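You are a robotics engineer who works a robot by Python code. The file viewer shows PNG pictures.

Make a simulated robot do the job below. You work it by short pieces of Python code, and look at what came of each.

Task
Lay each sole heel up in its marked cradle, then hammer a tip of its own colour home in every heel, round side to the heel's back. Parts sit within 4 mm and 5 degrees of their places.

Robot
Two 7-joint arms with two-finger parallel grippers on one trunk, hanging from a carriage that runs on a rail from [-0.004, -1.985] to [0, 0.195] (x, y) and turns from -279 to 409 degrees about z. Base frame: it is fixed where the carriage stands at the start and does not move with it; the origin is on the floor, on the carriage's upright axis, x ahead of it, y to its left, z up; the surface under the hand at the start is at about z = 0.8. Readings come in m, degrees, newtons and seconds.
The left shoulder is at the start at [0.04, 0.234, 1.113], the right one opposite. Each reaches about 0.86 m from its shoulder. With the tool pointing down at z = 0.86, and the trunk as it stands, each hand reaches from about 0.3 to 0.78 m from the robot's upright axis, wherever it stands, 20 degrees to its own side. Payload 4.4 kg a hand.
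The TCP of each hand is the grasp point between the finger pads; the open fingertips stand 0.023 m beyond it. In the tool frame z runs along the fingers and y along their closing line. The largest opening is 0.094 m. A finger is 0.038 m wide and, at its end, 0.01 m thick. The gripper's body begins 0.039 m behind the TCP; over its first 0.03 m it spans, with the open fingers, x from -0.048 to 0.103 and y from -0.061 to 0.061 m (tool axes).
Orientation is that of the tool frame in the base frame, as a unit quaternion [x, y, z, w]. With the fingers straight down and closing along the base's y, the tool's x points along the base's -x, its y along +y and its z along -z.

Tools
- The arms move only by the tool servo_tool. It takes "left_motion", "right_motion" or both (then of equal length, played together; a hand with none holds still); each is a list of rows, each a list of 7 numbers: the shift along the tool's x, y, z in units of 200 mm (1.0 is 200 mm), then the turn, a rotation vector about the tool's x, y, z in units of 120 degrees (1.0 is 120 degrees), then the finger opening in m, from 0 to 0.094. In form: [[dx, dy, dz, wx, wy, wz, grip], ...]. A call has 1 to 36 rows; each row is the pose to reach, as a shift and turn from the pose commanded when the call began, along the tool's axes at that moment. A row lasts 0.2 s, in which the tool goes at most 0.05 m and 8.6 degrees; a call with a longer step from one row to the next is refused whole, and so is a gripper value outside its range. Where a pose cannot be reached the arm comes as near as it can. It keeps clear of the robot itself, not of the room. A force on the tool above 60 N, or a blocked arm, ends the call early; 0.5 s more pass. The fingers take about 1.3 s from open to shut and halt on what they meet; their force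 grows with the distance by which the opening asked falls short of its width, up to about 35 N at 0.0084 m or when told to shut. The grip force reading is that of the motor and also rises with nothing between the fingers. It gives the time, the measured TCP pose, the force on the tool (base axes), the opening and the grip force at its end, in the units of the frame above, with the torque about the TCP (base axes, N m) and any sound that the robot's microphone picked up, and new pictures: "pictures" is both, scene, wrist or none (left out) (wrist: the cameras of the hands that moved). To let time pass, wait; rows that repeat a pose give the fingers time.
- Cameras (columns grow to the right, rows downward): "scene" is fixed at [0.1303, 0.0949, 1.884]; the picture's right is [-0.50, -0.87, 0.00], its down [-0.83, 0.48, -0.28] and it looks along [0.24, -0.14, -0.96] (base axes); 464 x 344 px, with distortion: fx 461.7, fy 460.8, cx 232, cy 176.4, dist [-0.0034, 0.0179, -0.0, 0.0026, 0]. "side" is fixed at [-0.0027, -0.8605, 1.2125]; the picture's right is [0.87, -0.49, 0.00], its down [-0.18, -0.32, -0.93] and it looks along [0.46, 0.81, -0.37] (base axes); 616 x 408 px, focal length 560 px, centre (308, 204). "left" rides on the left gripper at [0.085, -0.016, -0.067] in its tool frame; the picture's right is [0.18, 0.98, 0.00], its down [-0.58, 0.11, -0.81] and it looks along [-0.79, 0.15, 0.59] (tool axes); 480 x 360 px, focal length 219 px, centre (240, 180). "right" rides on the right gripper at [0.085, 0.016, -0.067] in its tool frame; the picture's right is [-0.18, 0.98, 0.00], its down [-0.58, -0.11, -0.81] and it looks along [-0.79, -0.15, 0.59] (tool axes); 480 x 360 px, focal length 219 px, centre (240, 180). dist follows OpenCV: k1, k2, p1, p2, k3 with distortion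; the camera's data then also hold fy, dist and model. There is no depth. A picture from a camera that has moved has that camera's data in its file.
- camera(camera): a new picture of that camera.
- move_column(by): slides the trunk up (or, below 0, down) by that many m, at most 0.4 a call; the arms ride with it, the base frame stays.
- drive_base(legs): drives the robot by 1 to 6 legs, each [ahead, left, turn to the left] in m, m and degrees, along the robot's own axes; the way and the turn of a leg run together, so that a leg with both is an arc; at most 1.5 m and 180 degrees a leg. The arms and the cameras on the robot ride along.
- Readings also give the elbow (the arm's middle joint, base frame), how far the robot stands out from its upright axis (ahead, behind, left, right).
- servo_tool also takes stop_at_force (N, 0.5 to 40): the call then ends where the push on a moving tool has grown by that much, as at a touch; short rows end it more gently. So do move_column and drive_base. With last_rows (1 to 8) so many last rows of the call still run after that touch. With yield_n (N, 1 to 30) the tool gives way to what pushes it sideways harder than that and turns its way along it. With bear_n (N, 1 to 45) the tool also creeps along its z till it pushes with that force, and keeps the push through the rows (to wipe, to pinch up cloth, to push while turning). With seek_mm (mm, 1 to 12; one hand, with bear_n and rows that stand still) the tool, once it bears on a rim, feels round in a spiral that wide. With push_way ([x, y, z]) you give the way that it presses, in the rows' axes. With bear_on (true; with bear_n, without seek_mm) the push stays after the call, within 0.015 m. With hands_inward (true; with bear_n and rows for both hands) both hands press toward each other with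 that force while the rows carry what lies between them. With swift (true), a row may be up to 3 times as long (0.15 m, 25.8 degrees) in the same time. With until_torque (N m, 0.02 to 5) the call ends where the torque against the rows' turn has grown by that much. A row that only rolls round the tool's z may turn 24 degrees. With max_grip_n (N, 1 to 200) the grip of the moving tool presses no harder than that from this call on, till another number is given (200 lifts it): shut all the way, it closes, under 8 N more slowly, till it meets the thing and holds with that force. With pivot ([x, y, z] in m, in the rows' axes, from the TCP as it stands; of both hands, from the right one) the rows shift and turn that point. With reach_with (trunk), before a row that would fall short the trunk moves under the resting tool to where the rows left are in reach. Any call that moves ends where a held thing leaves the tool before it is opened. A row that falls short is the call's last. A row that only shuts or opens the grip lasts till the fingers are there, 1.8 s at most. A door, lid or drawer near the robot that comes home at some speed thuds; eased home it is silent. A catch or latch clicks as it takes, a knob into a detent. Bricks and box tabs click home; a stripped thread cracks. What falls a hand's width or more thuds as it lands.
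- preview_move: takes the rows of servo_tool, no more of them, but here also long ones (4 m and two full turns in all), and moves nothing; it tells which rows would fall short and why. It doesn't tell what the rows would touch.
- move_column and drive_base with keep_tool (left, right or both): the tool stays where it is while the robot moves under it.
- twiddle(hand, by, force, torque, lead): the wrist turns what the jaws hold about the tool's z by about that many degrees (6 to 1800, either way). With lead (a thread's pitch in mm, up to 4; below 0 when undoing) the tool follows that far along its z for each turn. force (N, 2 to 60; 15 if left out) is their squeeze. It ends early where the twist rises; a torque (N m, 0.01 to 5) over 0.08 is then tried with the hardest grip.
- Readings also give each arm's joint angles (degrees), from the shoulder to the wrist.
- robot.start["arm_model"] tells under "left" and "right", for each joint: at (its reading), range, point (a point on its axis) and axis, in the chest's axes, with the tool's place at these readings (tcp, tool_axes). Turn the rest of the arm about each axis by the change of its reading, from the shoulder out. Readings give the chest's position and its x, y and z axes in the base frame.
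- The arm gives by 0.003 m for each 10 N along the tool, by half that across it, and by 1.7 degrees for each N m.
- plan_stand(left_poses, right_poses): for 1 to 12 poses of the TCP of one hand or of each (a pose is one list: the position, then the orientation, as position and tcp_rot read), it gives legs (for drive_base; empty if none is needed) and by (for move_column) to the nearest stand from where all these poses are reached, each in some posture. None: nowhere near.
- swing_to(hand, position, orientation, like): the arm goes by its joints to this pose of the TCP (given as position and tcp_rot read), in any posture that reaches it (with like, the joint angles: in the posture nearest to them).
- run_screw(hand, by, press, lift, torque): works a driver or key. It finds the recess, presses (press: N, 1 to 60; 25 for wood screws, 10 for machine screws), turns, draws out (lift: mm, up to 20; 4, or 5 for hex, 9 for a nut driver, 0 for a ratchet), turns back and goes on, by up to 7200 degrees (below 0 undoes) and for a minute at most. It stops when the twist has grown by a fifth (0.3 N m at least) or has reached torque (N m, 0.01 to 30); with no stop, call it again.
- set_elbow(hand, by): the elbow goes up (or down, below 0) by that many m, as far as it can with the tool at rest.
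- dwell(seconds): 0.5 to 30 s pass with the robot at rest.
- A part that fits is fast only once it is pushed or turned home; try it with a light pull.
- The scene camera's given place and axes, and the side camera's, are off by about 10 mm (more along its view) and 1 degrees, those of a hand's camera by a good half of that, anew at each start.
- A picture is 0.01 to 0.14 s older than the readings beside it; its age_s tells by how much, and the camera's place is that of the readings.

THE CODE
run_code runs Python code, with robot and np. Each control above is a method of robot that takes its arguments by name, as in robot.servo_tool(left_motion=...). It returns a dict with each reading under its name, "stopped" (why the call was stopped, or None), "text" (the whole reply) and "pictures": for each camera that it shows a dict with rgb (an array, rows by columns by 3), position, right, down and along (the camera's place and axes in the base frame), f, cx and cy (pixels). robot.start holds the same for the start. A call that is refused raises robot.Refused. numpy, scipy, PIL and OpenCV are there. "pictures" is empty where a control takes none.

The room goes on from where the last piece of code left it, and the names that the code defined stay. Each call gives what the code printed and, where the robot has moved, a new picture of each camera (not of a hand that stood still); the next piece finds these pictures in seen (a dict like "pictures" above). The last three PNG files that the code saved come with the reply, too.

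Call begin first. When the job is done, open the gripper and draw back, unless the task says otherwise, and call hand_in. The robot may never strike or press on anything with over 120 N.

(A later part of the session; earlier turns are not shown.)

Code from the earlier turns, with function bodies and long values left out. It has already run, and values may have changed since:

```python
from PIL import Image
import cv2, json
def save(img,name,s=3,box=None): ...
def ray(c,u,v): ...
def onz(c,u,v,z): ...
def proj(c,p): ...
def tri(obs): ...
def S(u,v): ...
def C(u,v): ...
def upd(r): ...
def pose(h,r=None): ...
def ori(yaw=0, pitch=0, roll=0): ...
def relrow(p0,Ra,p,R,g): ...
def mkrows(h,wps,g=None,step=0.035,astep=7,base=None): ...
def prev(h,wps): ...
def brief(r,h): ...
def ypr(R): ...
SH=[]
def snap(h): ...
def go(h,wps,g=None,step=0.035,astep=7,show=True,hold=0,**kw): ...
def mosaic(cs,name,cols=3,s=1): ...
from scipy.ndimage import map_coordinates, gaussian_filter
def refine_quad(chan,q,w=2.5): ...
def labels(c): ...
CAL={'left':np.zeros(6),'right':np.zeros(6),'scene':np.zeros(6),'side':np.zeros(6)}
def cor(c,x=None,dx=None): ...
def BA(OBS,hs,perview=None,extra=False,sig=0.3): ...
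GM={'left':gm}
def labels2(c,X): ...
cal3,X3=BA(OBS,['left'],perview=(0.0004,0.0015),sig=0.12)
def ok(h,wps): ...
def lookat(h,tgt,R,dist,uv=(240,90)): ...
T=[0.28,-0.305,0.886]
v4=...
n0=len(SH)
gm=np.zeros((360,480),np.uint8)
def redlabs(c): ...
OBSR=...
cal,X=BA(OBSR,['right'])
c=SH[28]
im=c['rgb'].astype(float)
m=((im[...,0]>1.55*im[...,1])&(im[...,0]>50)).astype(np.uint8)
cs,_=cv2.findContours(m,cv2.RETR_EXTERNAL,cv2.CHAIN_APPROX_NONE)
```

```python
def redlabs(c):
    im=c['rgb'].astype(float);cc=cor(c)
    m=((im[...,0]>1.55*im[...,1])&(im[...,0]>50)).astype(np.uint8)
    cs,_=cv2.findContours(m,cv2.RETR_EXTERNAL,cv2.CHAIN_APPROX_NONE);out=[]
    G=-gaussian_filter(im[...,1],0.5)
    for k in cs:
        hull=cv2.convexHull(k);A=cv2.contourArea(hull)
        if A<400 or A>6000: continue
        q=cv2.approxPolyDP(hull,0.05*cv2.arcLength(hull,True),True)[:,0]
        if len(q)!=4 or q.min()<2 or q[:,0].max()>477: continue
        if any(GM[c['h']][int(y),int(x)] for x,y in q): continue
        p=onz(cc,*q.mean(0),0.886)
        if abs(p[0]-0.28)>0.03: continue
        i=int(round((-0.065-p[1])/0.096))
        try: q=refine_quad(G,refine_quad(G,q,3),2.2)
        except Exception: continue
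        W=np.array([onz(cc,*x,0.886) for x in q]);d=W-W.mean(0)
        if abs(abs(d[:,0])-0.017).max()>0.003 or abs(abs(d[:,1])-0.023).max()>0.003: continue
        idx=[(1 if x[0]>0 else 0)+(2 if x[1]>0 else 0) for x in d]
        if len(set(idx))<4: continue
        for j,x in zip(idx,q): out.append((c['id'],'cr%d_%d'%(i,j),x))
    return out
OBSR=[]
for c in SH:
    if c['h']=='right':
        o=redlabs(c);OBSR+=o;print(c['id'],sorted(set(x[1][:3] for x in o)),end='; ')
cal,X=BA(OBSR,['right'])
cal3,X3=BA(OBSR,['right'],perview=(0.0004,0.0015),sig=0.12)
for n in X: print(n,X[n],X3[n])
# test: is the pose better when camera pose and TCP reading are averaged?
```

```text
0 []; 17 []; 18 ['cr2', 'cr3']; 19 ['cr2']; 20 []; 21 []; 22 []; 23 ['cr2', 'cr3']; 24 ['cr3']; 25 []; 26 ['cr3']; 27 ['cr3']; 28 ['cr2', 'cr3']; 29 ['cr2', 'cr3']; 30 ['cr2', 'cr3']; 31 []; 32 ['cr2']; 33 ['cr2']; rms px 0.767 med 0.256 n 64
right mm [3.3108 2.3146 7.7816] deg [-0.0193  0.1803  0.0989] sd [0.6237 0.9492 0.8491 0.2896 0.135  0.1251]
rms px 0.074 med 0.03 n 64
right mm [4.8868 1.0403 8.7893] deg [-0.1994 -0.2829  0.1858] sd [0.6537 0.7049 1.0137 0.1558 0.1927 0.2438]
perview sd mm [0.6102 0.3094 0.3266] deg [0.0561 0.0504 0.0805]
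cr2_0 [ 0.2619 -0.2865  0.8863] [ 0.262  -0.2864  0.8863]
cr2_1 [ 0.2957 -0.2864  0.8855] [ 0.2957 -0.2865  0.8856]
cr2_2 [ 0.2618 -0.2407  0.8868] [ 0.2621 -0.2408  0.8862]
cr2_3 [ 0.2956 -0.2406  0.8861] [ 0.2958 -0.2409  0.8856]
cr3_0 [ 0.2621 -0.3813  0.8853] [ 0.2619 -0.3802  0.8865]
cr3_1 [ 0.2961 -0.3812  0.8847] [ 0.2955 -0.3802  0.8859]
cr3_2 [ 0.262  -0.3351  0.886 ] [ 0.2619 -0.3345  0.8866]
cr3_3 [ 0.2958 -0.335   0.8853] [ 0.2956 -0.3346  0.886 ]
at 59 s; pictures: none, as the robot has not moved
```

```python
CAL['right']=cal3['right'];XR=X3
def ortho(c,x0,x1,y0,y1,z,res=0.00025,grid=0.01,plane=None):
    # picture: right=+x, up=+y
    cc=cor(c);xs=np.arange(x0,x1,res)+res/2;ys=np.arange(y1,y0,-res)-res/2
    Xg,Yg=np.meshgrid(xs,ys);Z=np.full_like(Xg,z) if plane is None else plane(Xg,Yg)
    uv=proj(cc,np.stack([Xg,Yg,Z],-1).reshape(-1,3)).reshape(*Xg.shape,2).astype(np.float32)
    im=cv2.remap(c['rgb'],uv[...,0],uv[...,1],cv2.INTER_CUBIC)
    if grid:
        ov=im.copy()
        for x in np.arange(np.ceil(x0/grid-1e-6)*grid,x1,grid):
            u=int(round((x-x0)/res));cv2.line(ov,(u,0),(u,im.shape[0]),(0,255,255),1)
        for y in np.arange(np.ceil(y0/grid-1e-6)*grid,y1,grid):
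            v=int(round((y1-y)/res));cv2.line(ov,(0,v),(im.shape[1],v),(0,255,255),1)
        im=cv2.addWeighted(im,0.75,ov,0.25,0)
        k=2 if grid/res<50 else 1
        for x in np.arange(np.ceil(x0/grid/k-1e-6)*grid*k,x1,grid*k):
            cv2.putText(im,'%d'%round(x*1000),(int(round((x-x0)/res))+2,12),0,0.4,(255,255,0),1)
        for y in np.arange(np.ceil(y0/grid/k-1e-6)*grid*k,y1,grid*k):
            cv2.putText(im,'%d'%round(y*1000),(2,int(round((y1-y)/res))-2),0,0.4,(255,255,0),1)
    return im
def Z(i,box,s,name=None):
    c=SH[i] if isinstance(i,int) else i
    im=cv2.resize(c['rgb'][box[1]:box[3],box[0]:box[2]],None,fx=s,fy=s,interpolation=cv2.INTER_CUBIC)
    if name: Image.fromarray(im).save(name)
    return im
Z(0,(90,0,400,120),5,'a.png');Z(33,(70,0,380,230),5,'b.png');Z(18,(60,0,480,230),4,'c.png')
```

```text
at 59 s; pictures: a.png, b.png, c.png
```

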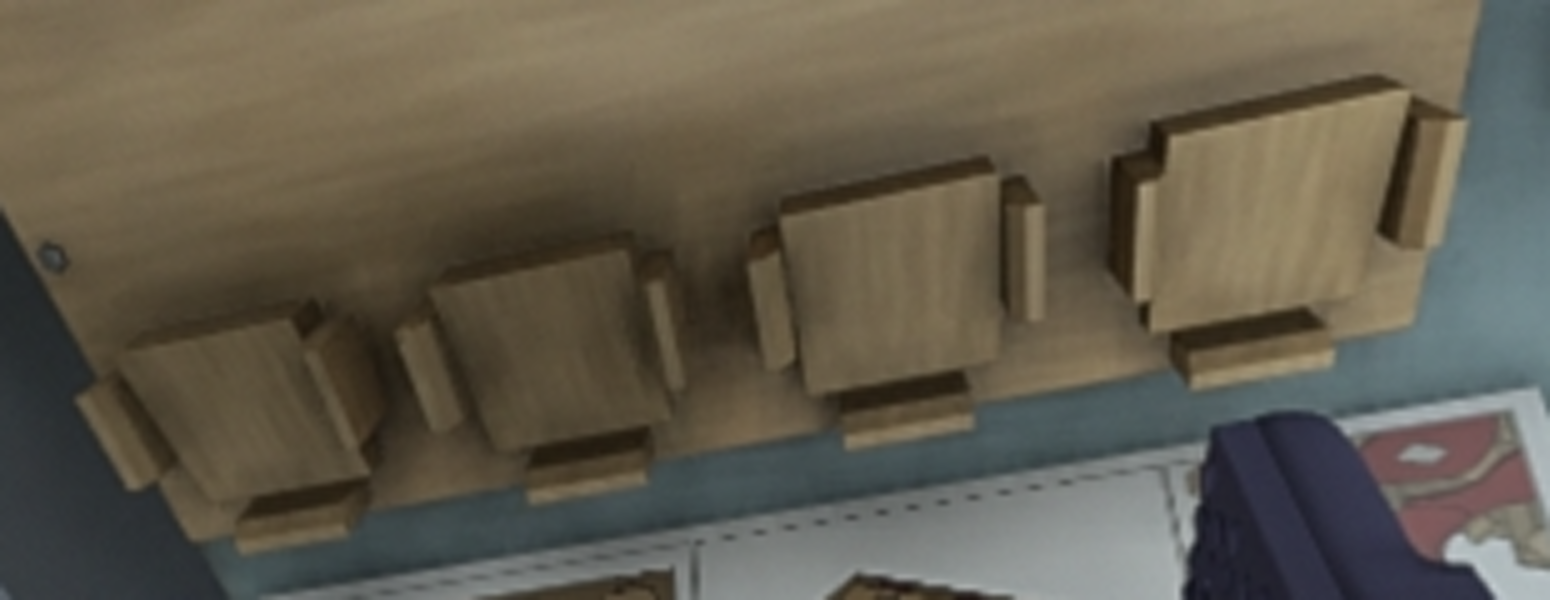

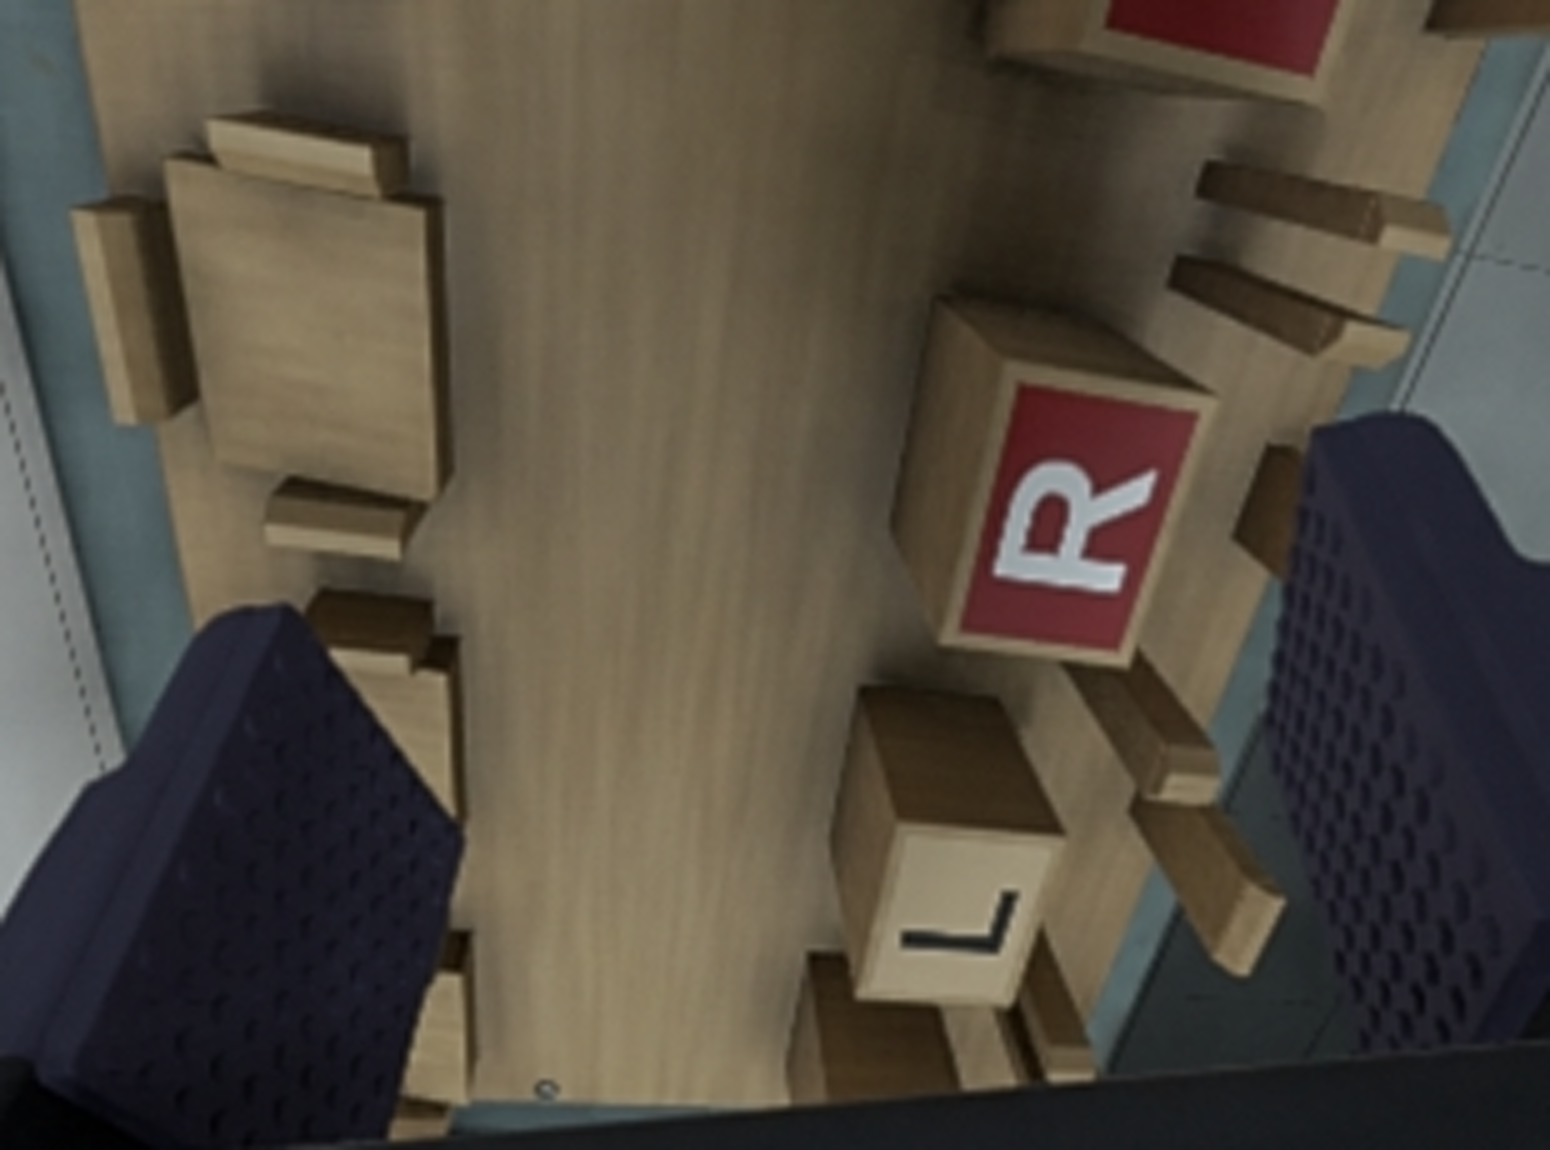

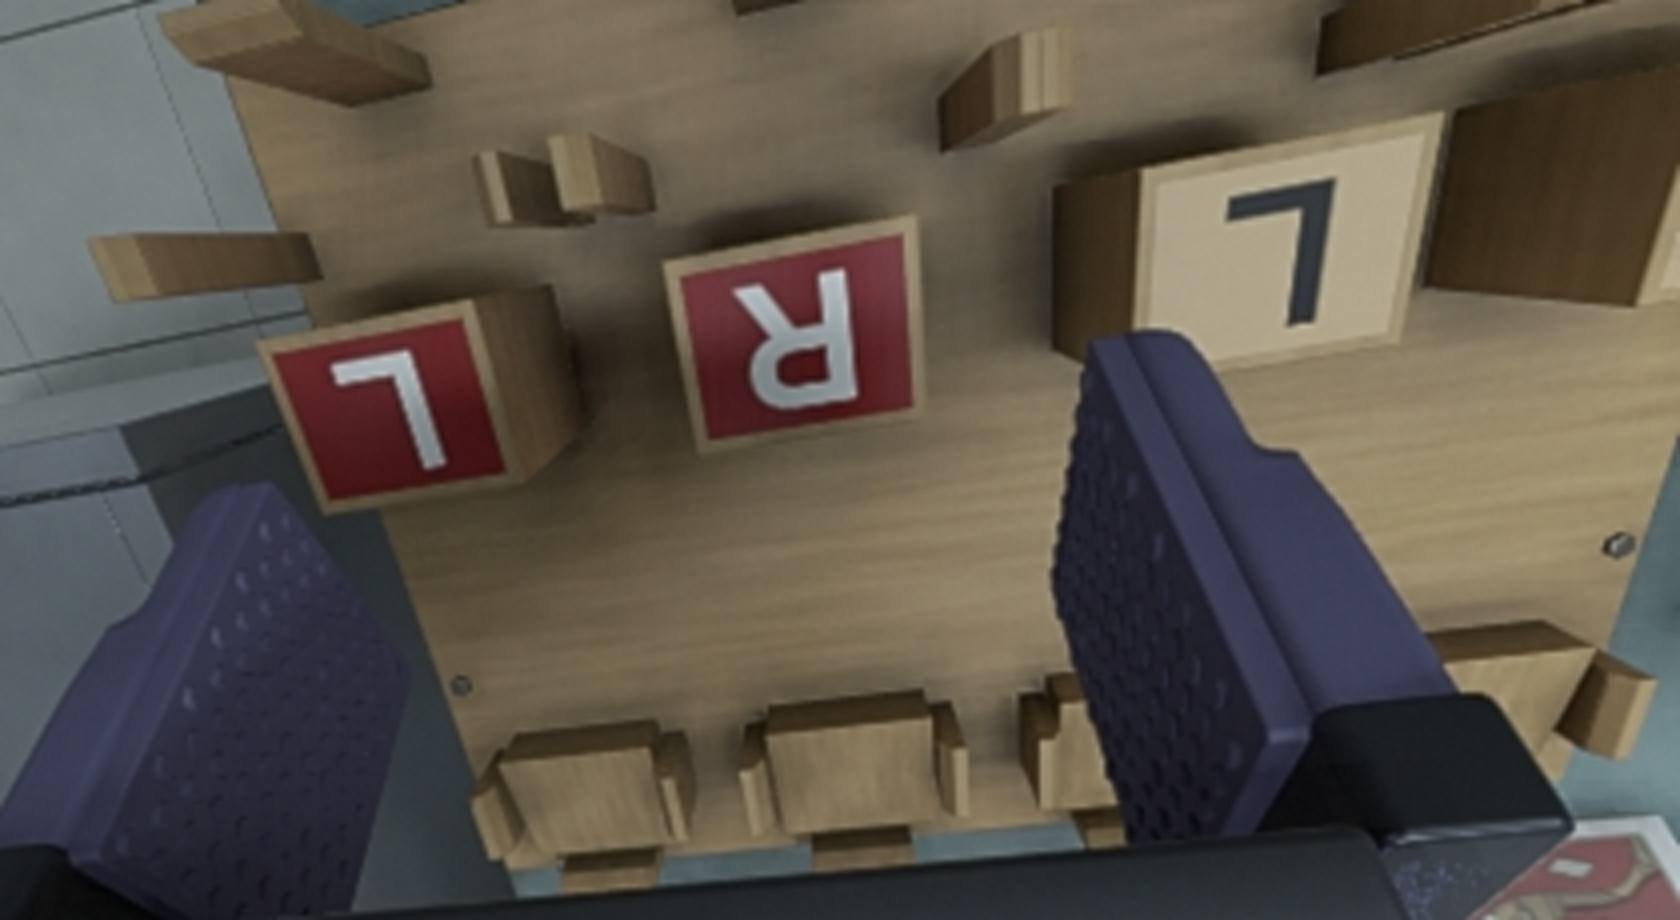

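```python
def px(i,box,s): 
    c=cor(SH[i]); return lambda u,v:(c,box[0]+(u+0.5)/s-0.5,box[1]+(v+0.5)/s-0.5)
A=px(0,(90,0),5);B=px(33,(70,0),5);D=px(18,(60,0),4);E=px(28,(0,0),3)
for n,o in [('seat xl yl',[A(432,292),B(425,207),D(765,735)]),('seat xl yh',[A(628,250),B(437,497),D(932,715)]),('seat xh yh',[A(668,415),B(217,463),D(938,817)]),('seat xh yl',[A(495,452),B(165,160),D(785,833)]),
 ('back top yl',[A(528,503),B(73,208)]),('back top yh',[A(648,482),B(112,422)]),('side yl top xl',[A(396,335),B(372,145),D(740,772)]),('side yl top xh',[A(432,433),B(208,118),D(752,832)]),('side yh top xl',[A(665,278),B(402,558),D(966,750)]),('side yh top xh',[A(685,388),B(267,545),D(968,812)]),
 ('screw far',[B(546,1089),D(1617,545)]),('screw near',[A(52,257),D(461,686),E(548,597)]),
 ('toe guide redL a',[D(163,15),E(393,45)]),('side guide redL a',[D(88,238),E(310,197)]),('side guide redL b',[D(112,300),E(322,240)]),('side guide redR a',[D(548,138),E(668,120),B(1400,327)]),('side guide redR b',[D(560,208),E(675,170),B(1335,315)])]:
    print(n,*tri(o))
print('seats')
for n,q in [('redL',[(122,355),(290,318),(368,475),(215,500)]),('redR',[(432,292),(628,250),(668,415),(495,452)]),('tanL',[(780,215),(995,172),(997,358),(808,392)]),('tanR',[(1165,137),(1410,88),(1360,295),(1150,332)])]:
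    W=np.array([onz(*A(*x),0.836) for x in q]);print(n,W[:,:2].ravel(),W.mean(0))
```

```text
seat xl yl [ 0.4026 -0.2914  0.8339] [1.23, 0.77, 0.49]
seat xl yh [ 0.4029 -0.2368  0.8325] [1.15, 0.25, 0.94]
seat xh yh [ 0.4475 -0.2368  0.8281] [1.24, 0.72, 1.42]
seat xh yl [ 0.4488 -0.2911  0.8275] [1.29, 0.58, 0.98]
back top yl [ 0.4604 -0.2825  0.842 ] [0.48, 0.48]
back top yh [ 0.4614 -0.246   0.841 ] [0.14, 0.14]
side yl top xl [ 0.4084 -0.3005  0.8461] [0.99, 0.56, 0.6]
side yl top xh [ 0.4343 -0.3005  0.8454] [1.55, 0.49, 1.23]
side yh top xl [ 0.4083 -0.2276  0.8462] [0.42, 0.37, 0.29]
side yh top xh [ 0.4345 -0.2277  0.8455] [1.62, 1.14, 1.67]
screw far [ 0.3803 -0.0325  0.8139] [0.95, 0.95]
screw near [ 0.3796 -0.3998  0.8152] [1.35, 0.36, 1.04]
toe guide redL a [ 0.2015 -0.3752  0.8868] [0.26, 0.26]
side guide redL a [ 0.2337 -0.4074  0.8904] [0.24, 0.24]
side guide redL b [ 0.2457 -0.4054  0.8938] [0.57, 0.57]
side guide redR a [ 0.2341 -0.3056  0.8903] [0.7, 0.64, 0.29]
side guide redR b [ 0.2459 -0.3059  0.8901] [1.18, 0.84, 0.76]
seats
redL [ 0.4031 -0.3833  0.4026 -0.332   0.4469 -0.3293  0.4461 -0.3792] [ 0.4247 -0.3559  0.836 ]
redR [ 0.4034 -0.2911  0.4031 -0.2369  0.4454 -0.2366  0.4469 -0.2892] [ 0.4247 -0.2634  0.836 ]
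tanL [ 0.4023 -0.197   0.4027 -0.1436  0.4461 -0.1444  0.446  -0.1964] [ 0.4243 -0.1703  0.836 ]
tanR [ 0.4028 -0.1035  0.4031 -0.0488  0.4469 -0.0517  0.4466 -0.1043] [ 0.4248 -0.0771  0.836 ]
at 59 s; pictures: none, as the robot has not moved
```

```python
Z(7,(90,0,370,200),5,'a.png');Z(6,(90,0,340,200),6,'b.png');Z(5,(80,0,460,220),4,'c.png')
```

```text
at 59 s; pictures: a.png, b.png, c.png
```

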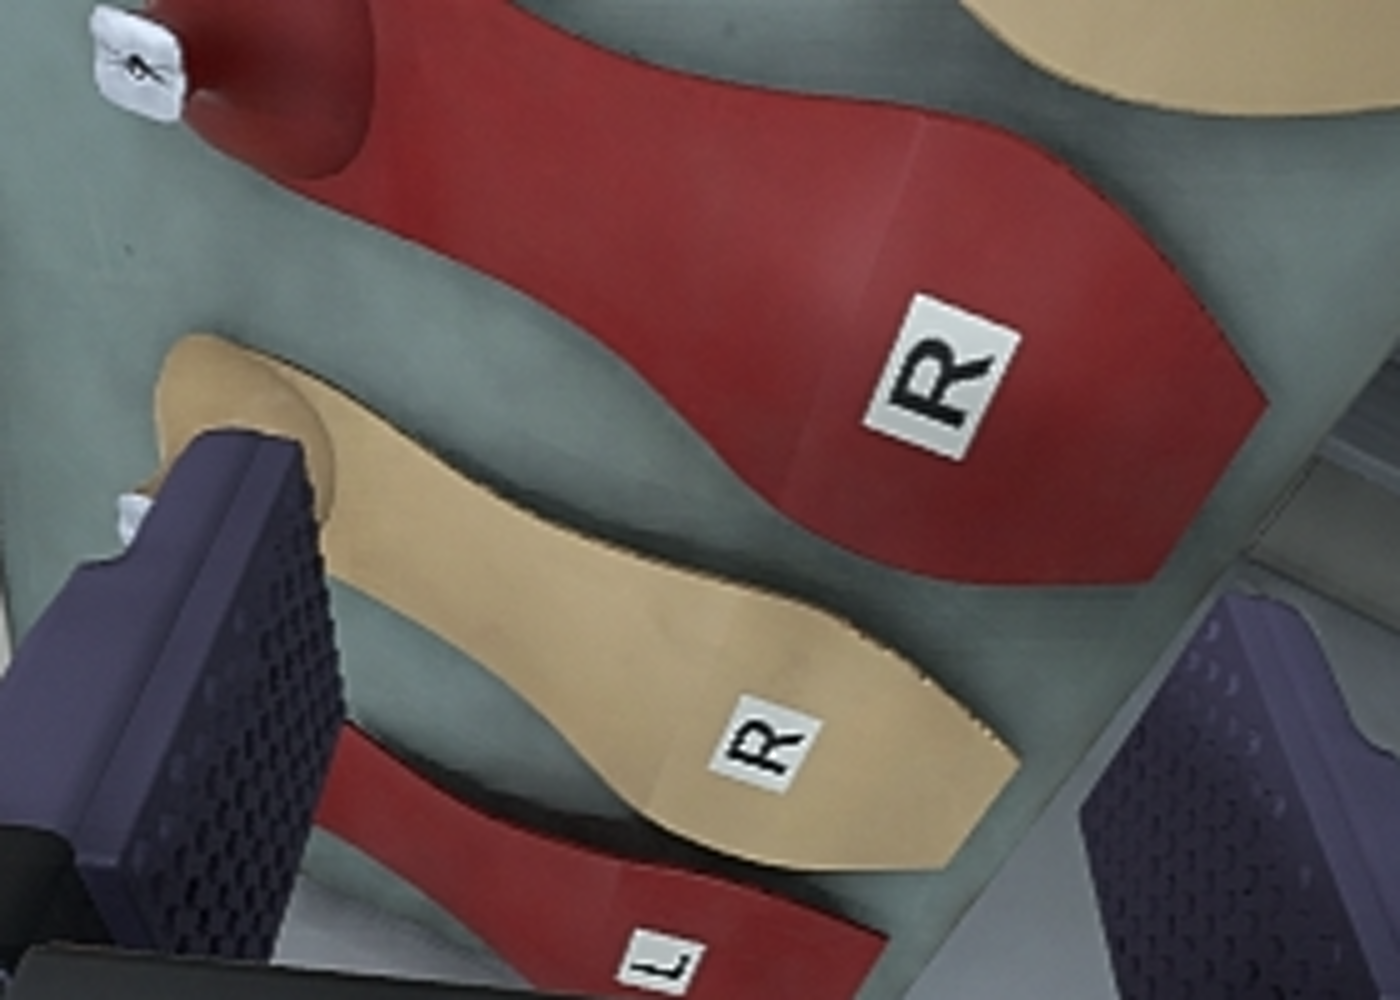

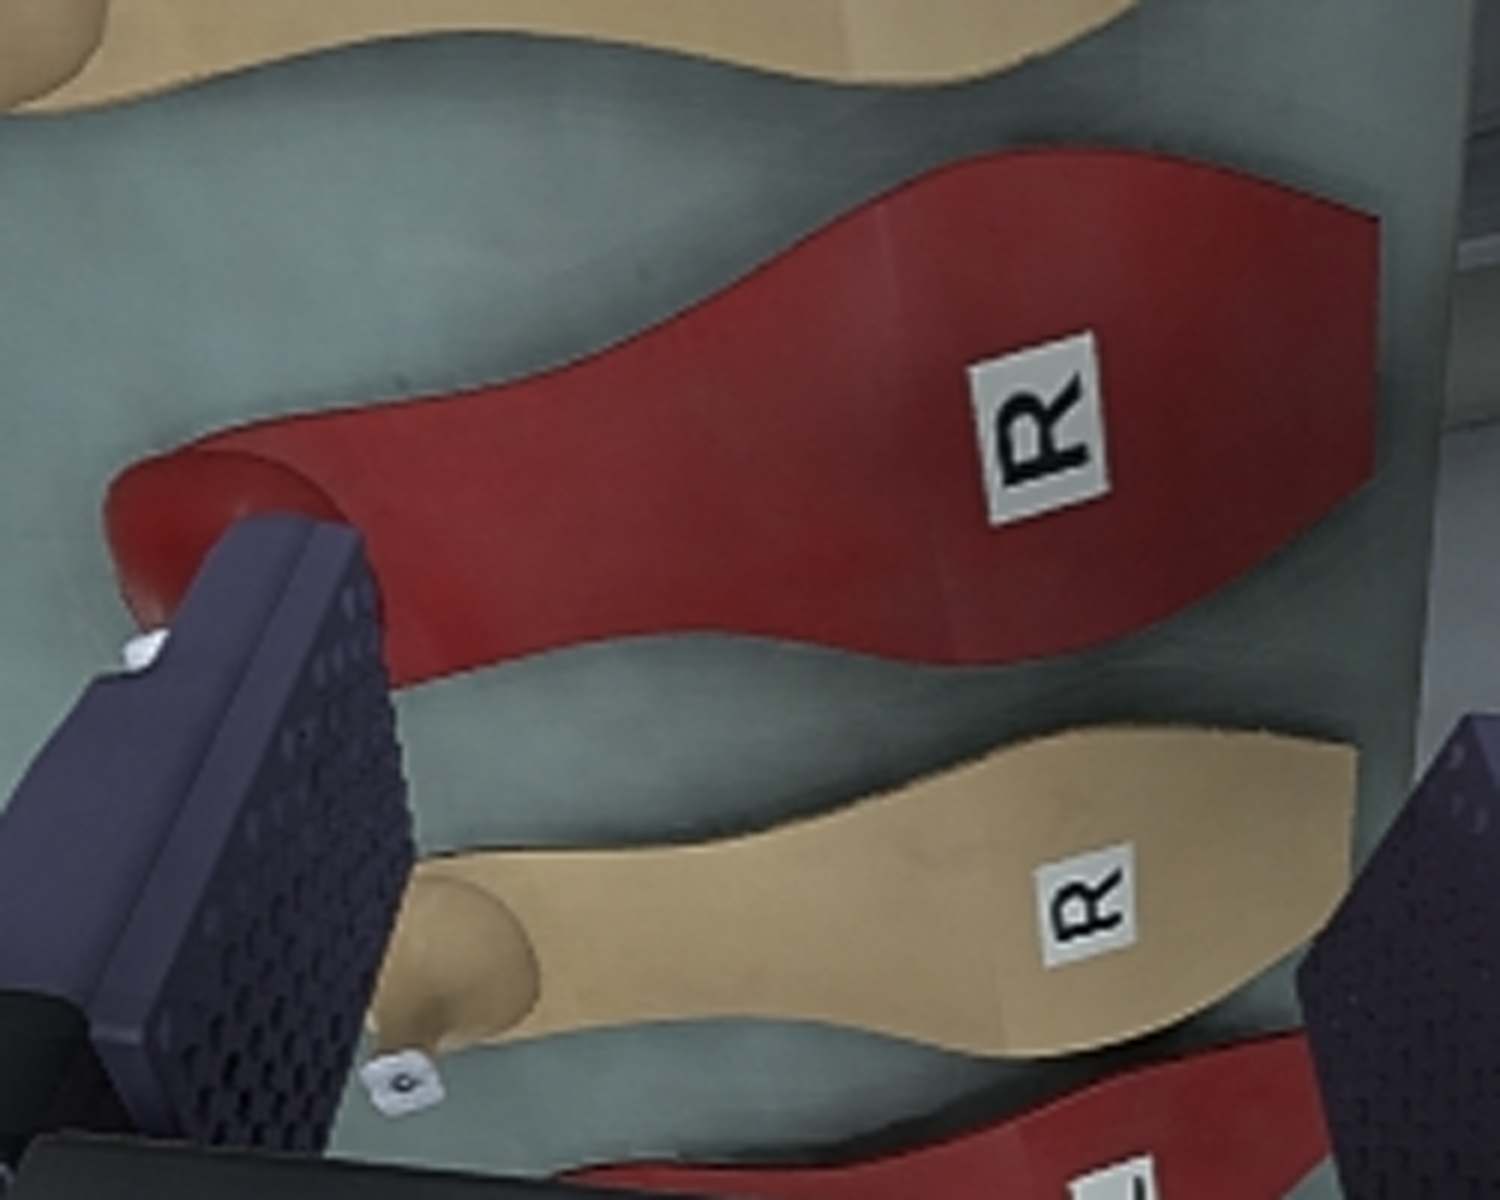

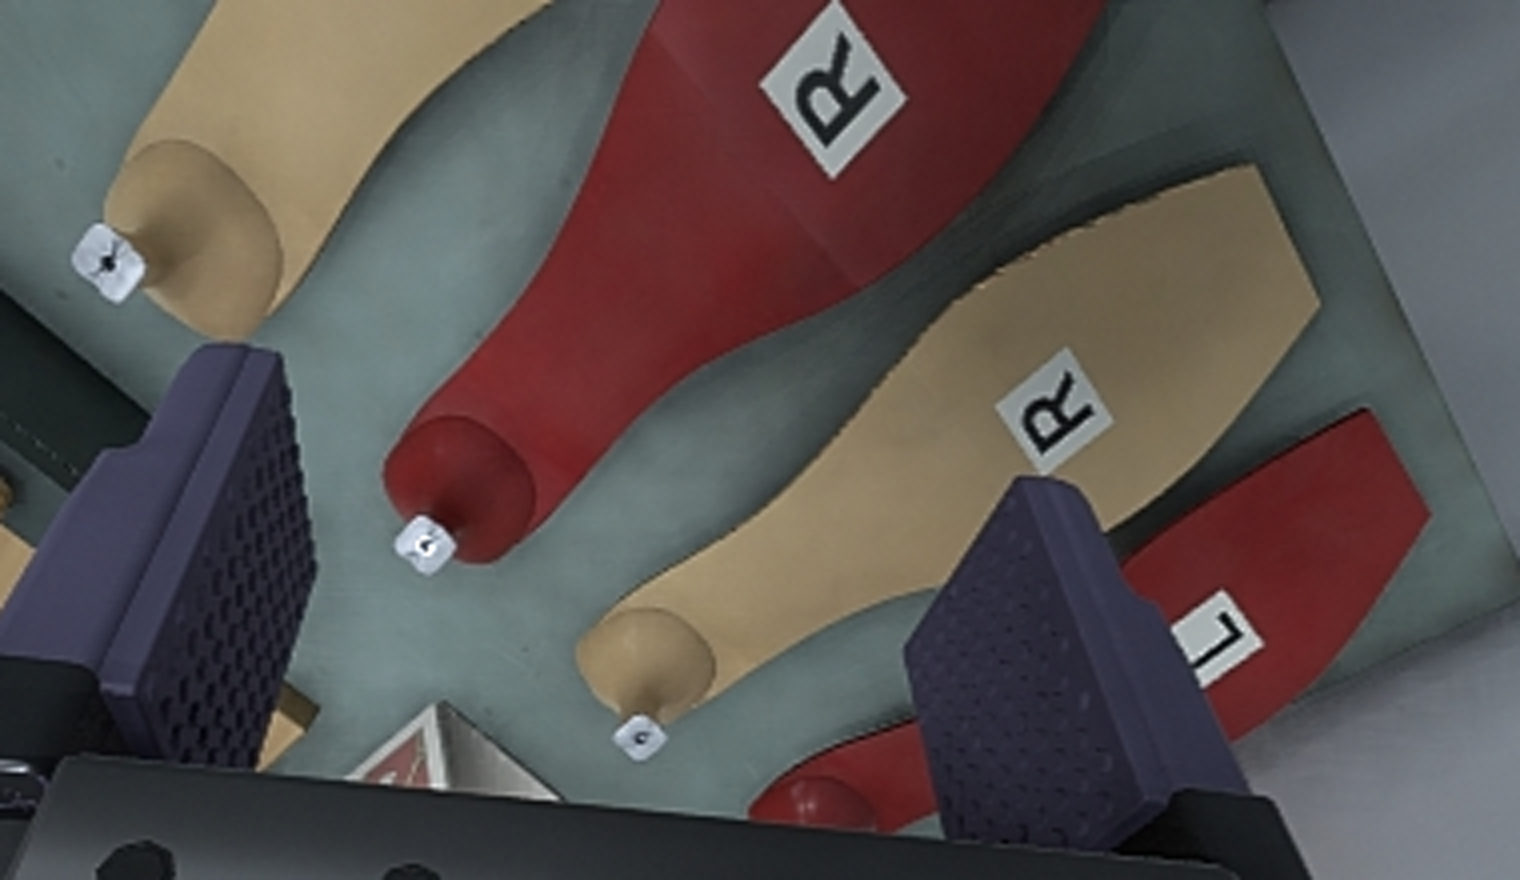

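```python
def heelblob(c,p,rad=0.0095):
    cc=cor(c);d=(p-cc['position'])@cc['along']
    if d<0.03: return None
    u,v=proj(cc,p);r=int(rad*218.8/d*1.3)+4
    if u<r or v<r or u>479-r or v>359-r or GM[c['h']][int(v),int(u)]: return None
    x0,y0=int(round(u))-r,int(round(v))-r
    im=cv2.resize(c['rgb'][y0:y0+2*r+1,x0:x0+2*r+1],None,fx=8,fy=8,interpolation=cv2.INTER_CUBIC).astype(float)
    B=im[...,2];top=np.percentile(B,95)
    m=((B>0.8*top-8)&(B>=im[...,0]-3)).astype(np.uint8)
    cs,_=cv2.findContours(m,cv2.RETR_EXTERNAL,cv2.CHAIN_APPROX_NONE)
    if not cs: return None
    k=max(cs,key=cv2.contourArea);hull=cv2.convexHull(k);M=cv2.moments(hull)
    if M['m00']<100: return None
    hp=(hull[:,0]+0.5)/8-0.5+[x0,y0]
    if any(GM[c['h']][int(y),int(x)] for x,y in hp): return None
    return np.array([x0+(M['m10']/M['m00']+0.5)/8-0.5,y0+(M['m01']/M['m00']+0.5)/8-0.5]),hp
HT=[]
for i,p in enumerate([[0.345,0.098,0.85],[0.443,0.098,0.85],[0.537,0.098,0.85],[0.636,0.098,0.85]]):
    p=np.array(p)
    for it in range(2):
        o=[]
        for c in SH[1:17]:
            b=heelblob(c,p)
            if b is not None: o.append((cor(c),*b[0]))
        p,e=tri(o)
        if max(e)>1.5: p,e=tri([x for x,k in zip(o,e) if k<max(e)])
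    print(i,p,e,[x[0]['id'] for x in o]);HT.append(p)
    c=o[0][0];hp=heelblob(SH[c['id']],p)[1];W=np.array([onz(c,*x,p[2]) for x in hp]);print('  size',np.ptp(W,axis=0))
A=px(7,(90,0),5);B=px(6,(90,0),6);D=px(5,(80,0),4);E=px(1,(0,0),3)
for n,o in [('redR toe a',[A(1270,403),B(1380,215)]),('redR toe b',[A(1152,580),B(1376,478)]),('tanR toe a',[A(1021,765),B(1357,745),D(1254,164),E(940,34)]),('tanR toe b',[A(945,870),D(1321,303),E(1050,63)]),('redL toe a',[A(888,938),D(1368,407),E(1133,87)]),('redL toe b',[D(1432,513),E(1242,105)]),
 ('redR crease a',[A(925,118),B(880,200),D(650,25),E(572,250)]),('redR crease b',[A(778,510),B(958,665),D(862,288),E(765,277)]),('table corner',[D(1524,598),E(1367,86)])]:
    print(n,*tri(o))
```

```text
0 [0.3437 0.1021 0.8498] [0.07, 0.11, 0.05] [5, 12, 15, 16]
  size [0.0151 0.0165 0.    ]
1 [0.4446 0.1034 0.8521] [0.5, 0.17, 0.93, 1.18, 0.14, 0.54] [1, 2, 4, 5, 11, 16]
  size [0.0147 0.0179 0.    ]
2 [0.5365 0.102  0.8511] [0.43, 0.4, 0.66, 1.13, 0.84, 0.9, 0.31] [1, 2, 4, 5, 11, 15, 16]
  size [0.0158 0.0175 0.    ]
Traceback (most recent call last):
  File "code21", line 26, in <module>
    p,e=tri(o)
        ~~~^^^
  File "code2", line 28, in tri
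    p=np.linalg.solve(A,b)
numpy.linalg.LinAlgError: Singular matrix
at 59 s; pictures: none, as the robot has not moved
```

```python
print(tri([(cor(SH[4]),367,107),(cor(SH[15]),472,145)]))
A=px(7,(90,0),5);B=px(6,(90,0),6);D=px(5,(80,0),4);E=px(1,(0,0),3)
for n,o in [('redR toe a',[A(1270,403),B(1380,215)]),('redR toe b',[A(1152,580),B(1376,478)]),('tanR toe a',[A(1021,765),B(1357,745),D(1254,164),E(940,34)]),('tanR toe b',[A(945,870),D(1321,303),E(1050,63)]),('redL toe a',[A(888,938),D(1368,407),E(1133,87)]),('redL toe b',[D(1432,513),E(1242,105)]),
 ('redR crease a',[A(925,118),B(880,200),D(650,25),E(572,250)]),('redR crease b',[A(778,510),B(958,665),D(862,288),E(765,277)]),('table corner',[D(1524,598),E(1367,86)])]:
    print(n,*tri(o))
# profile of the red R sole from silhouettes: for each y find z where the edges agree across views
def redness(c):
    im=c['rgb'].astype(float);return gaussian_filter((im[...,0]-im[...,1])/(im.sum(2)+20),0.5)
RD={i:redness(SH[i]) for i in(1,2,4,5,6,7,8,10,11,16)}
xs=np.arange(0.392,0.492,0.00025)
for y in np.arange(0.085,0.31,0.01):
    best=[]
    for z in np.arange(0.798,0.84,0.0005):
        Ls=[];Rs=[]
        for i,rd in RD.items():
            uv=proj(cor(SH[i]),np.stack([xs,0*xs+y,0*xs+z],1))
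            v=map_coordinates(rd,[uv[:,1],uv[:,0]],order=1,cval=np.nan)
            g=map_coordinates(GM['left'],[uv[:,1],uv[:,0]],order=0,cval=1);v[g>0]=np.nan
            m=v>0.1
            if not m.any(): continue
            a=np.argmax(m);b=len(m)-1-np.argmax(m[::-1])
            if a>4 and np.isfinite(v[a-4]): Ls.append(xs[a])
            if b<len(m)-5 and np.isfinite(v[b+4]): Rs.append(xs[b])
        if len(Ls)>3 and len(Rs)>3:
            best.append((np.mean(abs(Ls-np.median(Ls)))+np.mean(abs(Rs-np.median(Rs))),z,np.median(Ls),np.median(Rs)))
    if best:
        b=min(best);print('y %.3f z %.4f  x %.4f %.4f w %.4f mid %.4f err %.4f'%(y,b[1],b[2],b[3],b[3]-b[2],(b[2]+b[3])/2,b[0]))
```

```text
(array([0.638 , 0.1007, 0.8509]), [0.54, 0.54])
redR toe a [0.4208 0.3136 0.8156] [0.22, 0.22]
redR toe b [0.4658 0.3181 0.8054] [0.91, 0.91]
tanR toe a [0.5244 0.3183 0.8035] [0.8, 0.45, 0.54, 0.2]
tanR toe b [0.5666 0.3173 0.8049] [0.71, 0.65, 0.27]
redL toe a [0.6031 0.3161 0.8022] [1.22, 0.96, 0.33]
redL toe b [0.6468 0.3186 0.803 ] [0.54, 0.54]
redR crease a [0.4026 0.2318 0.8305] [0.87, 0.13, 0.88, 0.12]
redR crease b [0.4776 0.2335 0.829 ] [0.78, 0.92, 1.39, 0.5]
table corner [0.7047 0.3329 0.7891] [1.0, 1.0]
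y 0.085 z 0.8090  x 0.4230 0.4650 w 0.0420 mid 0.4440 err 0.0016
y 0.095 z 0.8030  x 0.4197 0.4700 w 0.0502 mid 0.4449 err 0.0007
y 0.105 z 0.8030  x 0.4185 0.4707 w 0.0522 mid 0.4446 err 0.0008
y 0.115 z 0.8025  x 0.4182 0.4707 w 0.0525 mid 0.4445 err 0.0009
y 0.125 z 0.8040  x 0.4187 0.4701 w 0.0514 mid 0.4444 err 0.0008
y 0.135 z 0.8050  x 0.4190 0.4691 w 0.0501 mid 0.4441 err 0.0008
y 0.145 z 0.8075  x 0.4190 0.4680 w 0.0490 mid 0.4435 err 0.0008
y 0.155 z 0.8090  x 0.4187 0.4667 w 0.0480 mid 0.4427 err 0.0008
y 0.165 z 0.8120  x 0.4182 0.4660 w 0.0477 mid 0.4421 err 0.0008
y 0.175 z 0.8145  x 0.4170 0.4660 w 0.0490 mid 0.4415 err 0.0008
y 0.185 z 0.8180  x 0.4152 0.4664 w 0.0511 mid 0.4408 err 0.0008
y 0.195 z 0.8200  x 0.4129 0.4682 w 0.0554 mid 0.4406 err 0.0007
y 0.205 z 0.8220  x 0.4101 0.4710 w 0.0609 mid 0.4406 err 0.0007
y 0.215 z 0.8245  x 0.4067 0.4740 w 0.0672 mid 0.4404 err 0.0008
y 0.225 z 0.8265  x 0.4035 0.4770 w 0.0735 mid 0.4402 err 0.0007
y 0.235 z 0.8265  x 0.4012 0.4796 w 0.0784 mid 0.4404 err 0.0007
y 0.245 z 0.8255  x 0.3996 0.4812 w 0.0816 mid 0.4404 err 0.0008
y 0.255 z 0.8230  x 0.4001 0.4822 w 0.0821 mid 0.4412 err 0.0007
y 0.265 z 0.8225  x 0.4020 0.4812 w 0.0792 mid 0.4416 err 0.0008
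y 0.275 z 0.8180  x 0.4047 0.4804 w 0.0756 mid 0.4426 err 0.0008
y 0.285 z 0.8155  x 0.4082 0.4780 w 0.0697 mid 0.4431 err 0.0009
y 0.295 z 0.8135  x 0.4125 0.4746 w 0.0621 mid 0.4436 err 0.0010
y 0.305 z 0.8095  x 0.4172 0.4712 w 0.0540 mid 0.4442 err 0.0009
at 59 s; pictures: none, as the robot has not moved
```

```python
HT.append(np.array([0.638,0.1007,0.8509]))
w=[([0.40,-0.35,1.1],ori(60,5)),([0.42,-0.50,1.12],ori(0,0))]
if ok('right',w): go('right',w)
r=upd(robot.move_column(by=0.1));print(r['text'])
for xs_,yc in[(0.537,-0.076),(0.345,-0.170),(0.442,-0.264),(0.635,-0.357)]:
    print(ok('left',[([xs_,0.165,0.95],ori(-90,0)),([xs_,0.165,0.825],ori(-90,0)),([xs_,0.165,1.0],ori(-90,0)),([0.42,0.165,1.0],ori(-60,0)),([0.37,yc,1.0],ori(0,12)),([0.37,yc,0.87],ori(0,12))]))
```

```text
right t 63.3 p [ 0.4191 -0.4988  1.1207] ypr [-0.11  0.11 -0.  ] F [-0.6, 0.2, -0.5] M [0.04, 0.02, -0.01] w 0.0941 gf 0.0 stop None
time: 65.0
left_position: [0.4199, 0.2807, 1.1194]
left_tcp_rot: [0.706, 0.704, 0.06, -0.058]
left_ft_force: [-0.6, -0.1, 0.3]
left_moment: [0.01, 0.0, -0.01]
left_grip_width: 0.0938
left_grip_force: 0.0
left_joint angles: [111.0, 58.0, -103.3, 124.3, 97.5, -96.3, -25.5]
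left_elbow: [0.2518, 0.5356, 1.2879]
right_position: [0.4185, -0.4999, 1.2186]
right_tcp_rot: [0.0, 1.0, 0.0, -0.001]
right_ft_force: [-0.4, -0.8, -0.7]
right_moment: [0.01, 0.01, -0.05]
right_grip_width: 0.0941
right_grip_force: 0.0
right_joint angles: [135.5, 78.0, -115.1, 101.5, 102.8, -107.5, 23.4]
right_elbow: [0.123, -0.5988, 1.2768]
trunk travel left (down, up): [-0.35, 0.42]
robot x, y, heading: [0.0035, 0.0012, 0.2]
stands out: [0.48, 0.094, 0.607, 0.664]
chest position: [0.0001, 0.0006, 1.2114]
chest axes: [[1.0, 0.0, -0.0001], [0.0, 1.0, 0.0], [0.0001, 0.0, 1.0]]
True
True
left hand would fall short: row 6 (row 6: joint 2 at its end (1 is at the shoulder); short by 0.005 m and 0.0 degrees; the last pose is in reach with the trunk moved by -0.05 m; with reach_with the robot looks for a place from which the rows are in reach)
False
left hand would fall short: row 5, 6 (row 5: joint 2 at its end (1 is at the shoulder); short by 0.091 m and 11.0 degrees; no clear posture reaches the last pose from here; with reach_with the robot looks for a place from which the rows are in reach)
False
at 65 s; pictures: scene, right, left, side
```

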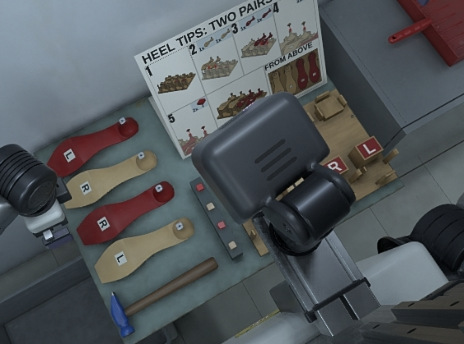

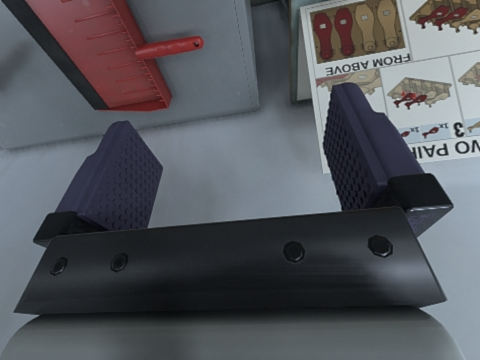

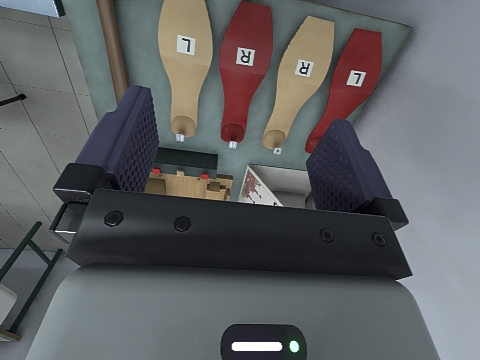

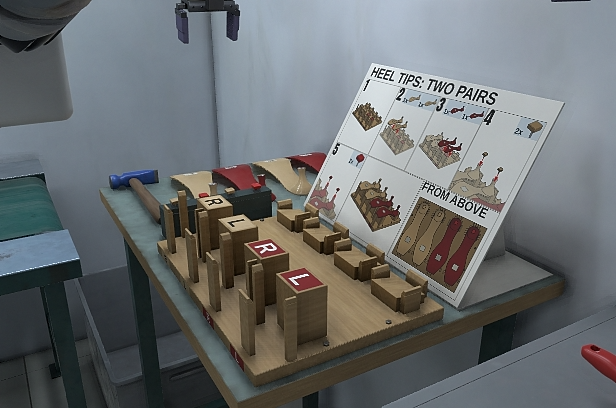

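```python
v5=[([0.38,0.0,1.05],ori(0,10)),([0.32,-0.07,0.99],ori(0,35)),([0.32,-0.16,0.99],ori(0,35)),([0.42,-0.15,0.95],ori(0,12)),([0.42,-0.07,0.95],ori(0,12)),([0.35,-0.12,0.98],ori(-90,15)),([0.29,-0.12,1.0],ori(-90,25))]
n0=len(SH)
for v in v5:
    if not ok('left',[v]): continue
    r=go('left',[v],hold=2);print(r['left_elbow'])
    if r['stopped']: break
    snap('left')
mosaic(SH[n0:],'a.png')
```

```text
left t 68.1 p [0.379  0.001  1.0495] ypr [ 0.32 10.1   0.26] F [0.6, 0.0, 0.5] M [-0.01, 0.0, -0.02] w 0.0938 gf 0.0 stop None
[0.4025, 0.3193, 1.2889]
left t 69.7 p [ 0.3191 -0.0689  0.9904] ypr [-0.4  35.02 -0.25] F [0.5, -0.1, -0.7] M [0.0, 0.02, -0.02] w 0.0938 gf 0.0 stop None
[0.416, 0.2502, 1.1995]
left t 70.9 p [ 0.3202 -0.1596  0.9891] ypr [ 0.18 34.91  0.18] F [0.4, 0.2, 0.7] M [-0.03, 0.03, 0.01] w 0.0938 gf 0.0 stop None
[0.406, 0.1589, 1.1917]
left t 72.3 p [ 0.4209 -0.1532  0.9501] ypr [ 0.01 11.93 -0.11] F [0.2, -0.1, 0.3] M [0.01, 0.01, 0.04] w 0.0938 gf 0.0 stop None
[0.408, 0.1541, 1.215]
left t 73.5 p [ 0.4192 -0.0693  0.9508] ypr [ 0.02 11.93 -0.23] F [-0.2, -0.1, 0.0] M [-0.02, -0.02, 0.0] w 0.0938 gf 0.0 stop None
[0.4201, 0.2376, 1.2289]
left t 76.8 p [ 0.3506 -0.1203  0.9792] ypr [-90.13  15.19  -0.26] F [-0.7, 0.1, -0.5] M [0.0, -0.02, 0.01] w 0.0938 gf 0.1 stop None
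[0.4039, 0.1402, 1.2465]
left t 77.8 p [ 0.2905 -0.119   0.9996] ypr [-89.88  25.32   0.19] F [0.0, 0.1, -0.6] M [0.02, 0.02, -0.04] w 0.0938 gf 0.0 stop None
[0.3859, 0.1011, 1.2627]
at 78 s; pictures: scene, left, side, a.png
```

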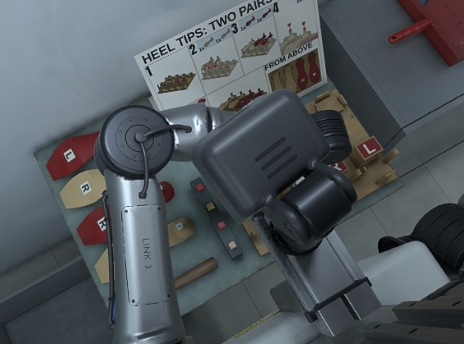

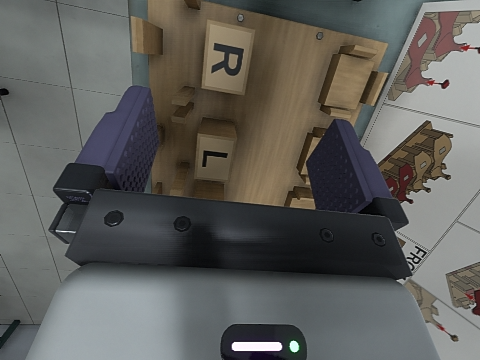

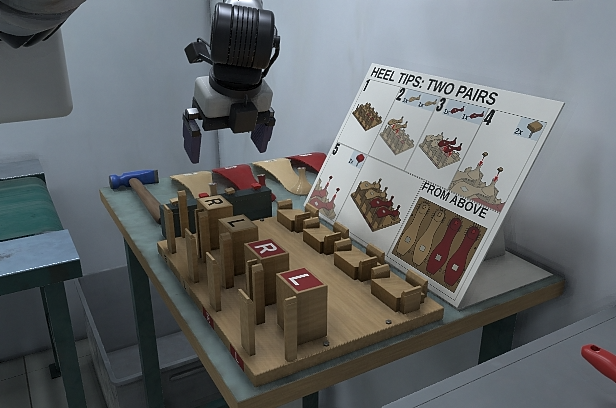

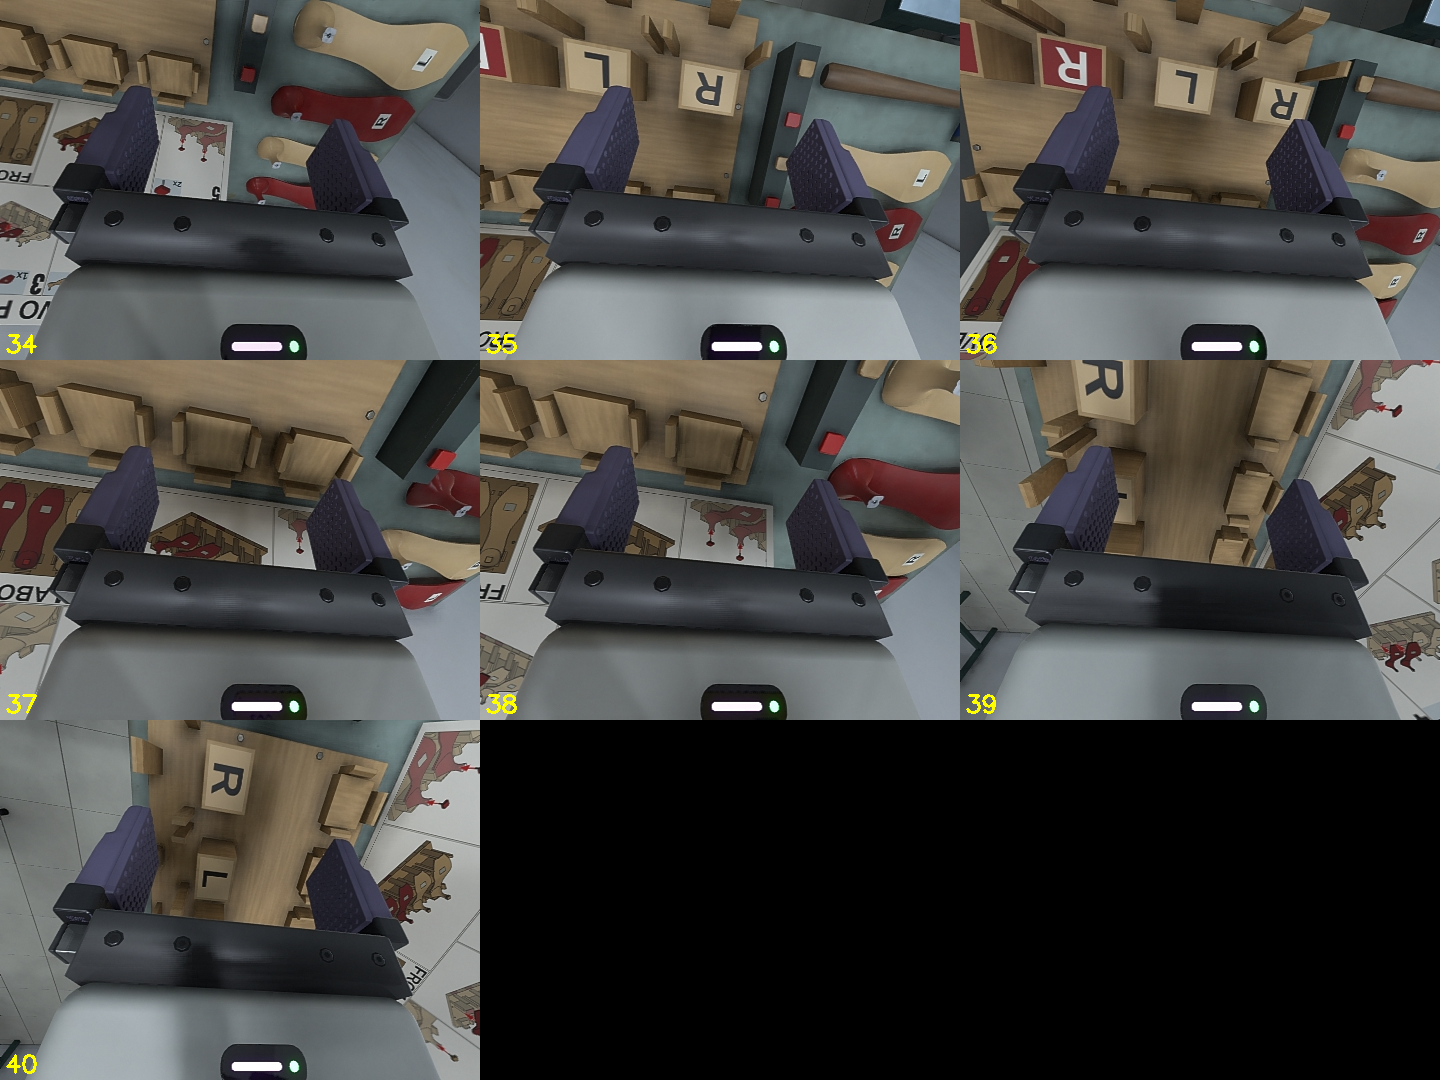

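```python
def sv(ims,name,axis=1):
    Image.fromarray(np.concatenate(ims,axis)).save(name)
sv([ortho(SH[i],0.185,0.315,-0.225,-0.02,0.886) for i in(35,36,40)],'a.png')
sv([ortho(SH[i],0.385,0.475,-0.22,-0.03,0.832) for i in(37,38,39,40)],'b.png')
Z(40,(120,0,400,130),5,'c.png');
```

```text
at 78 s; pictures: a.png, b.png, c.png
```

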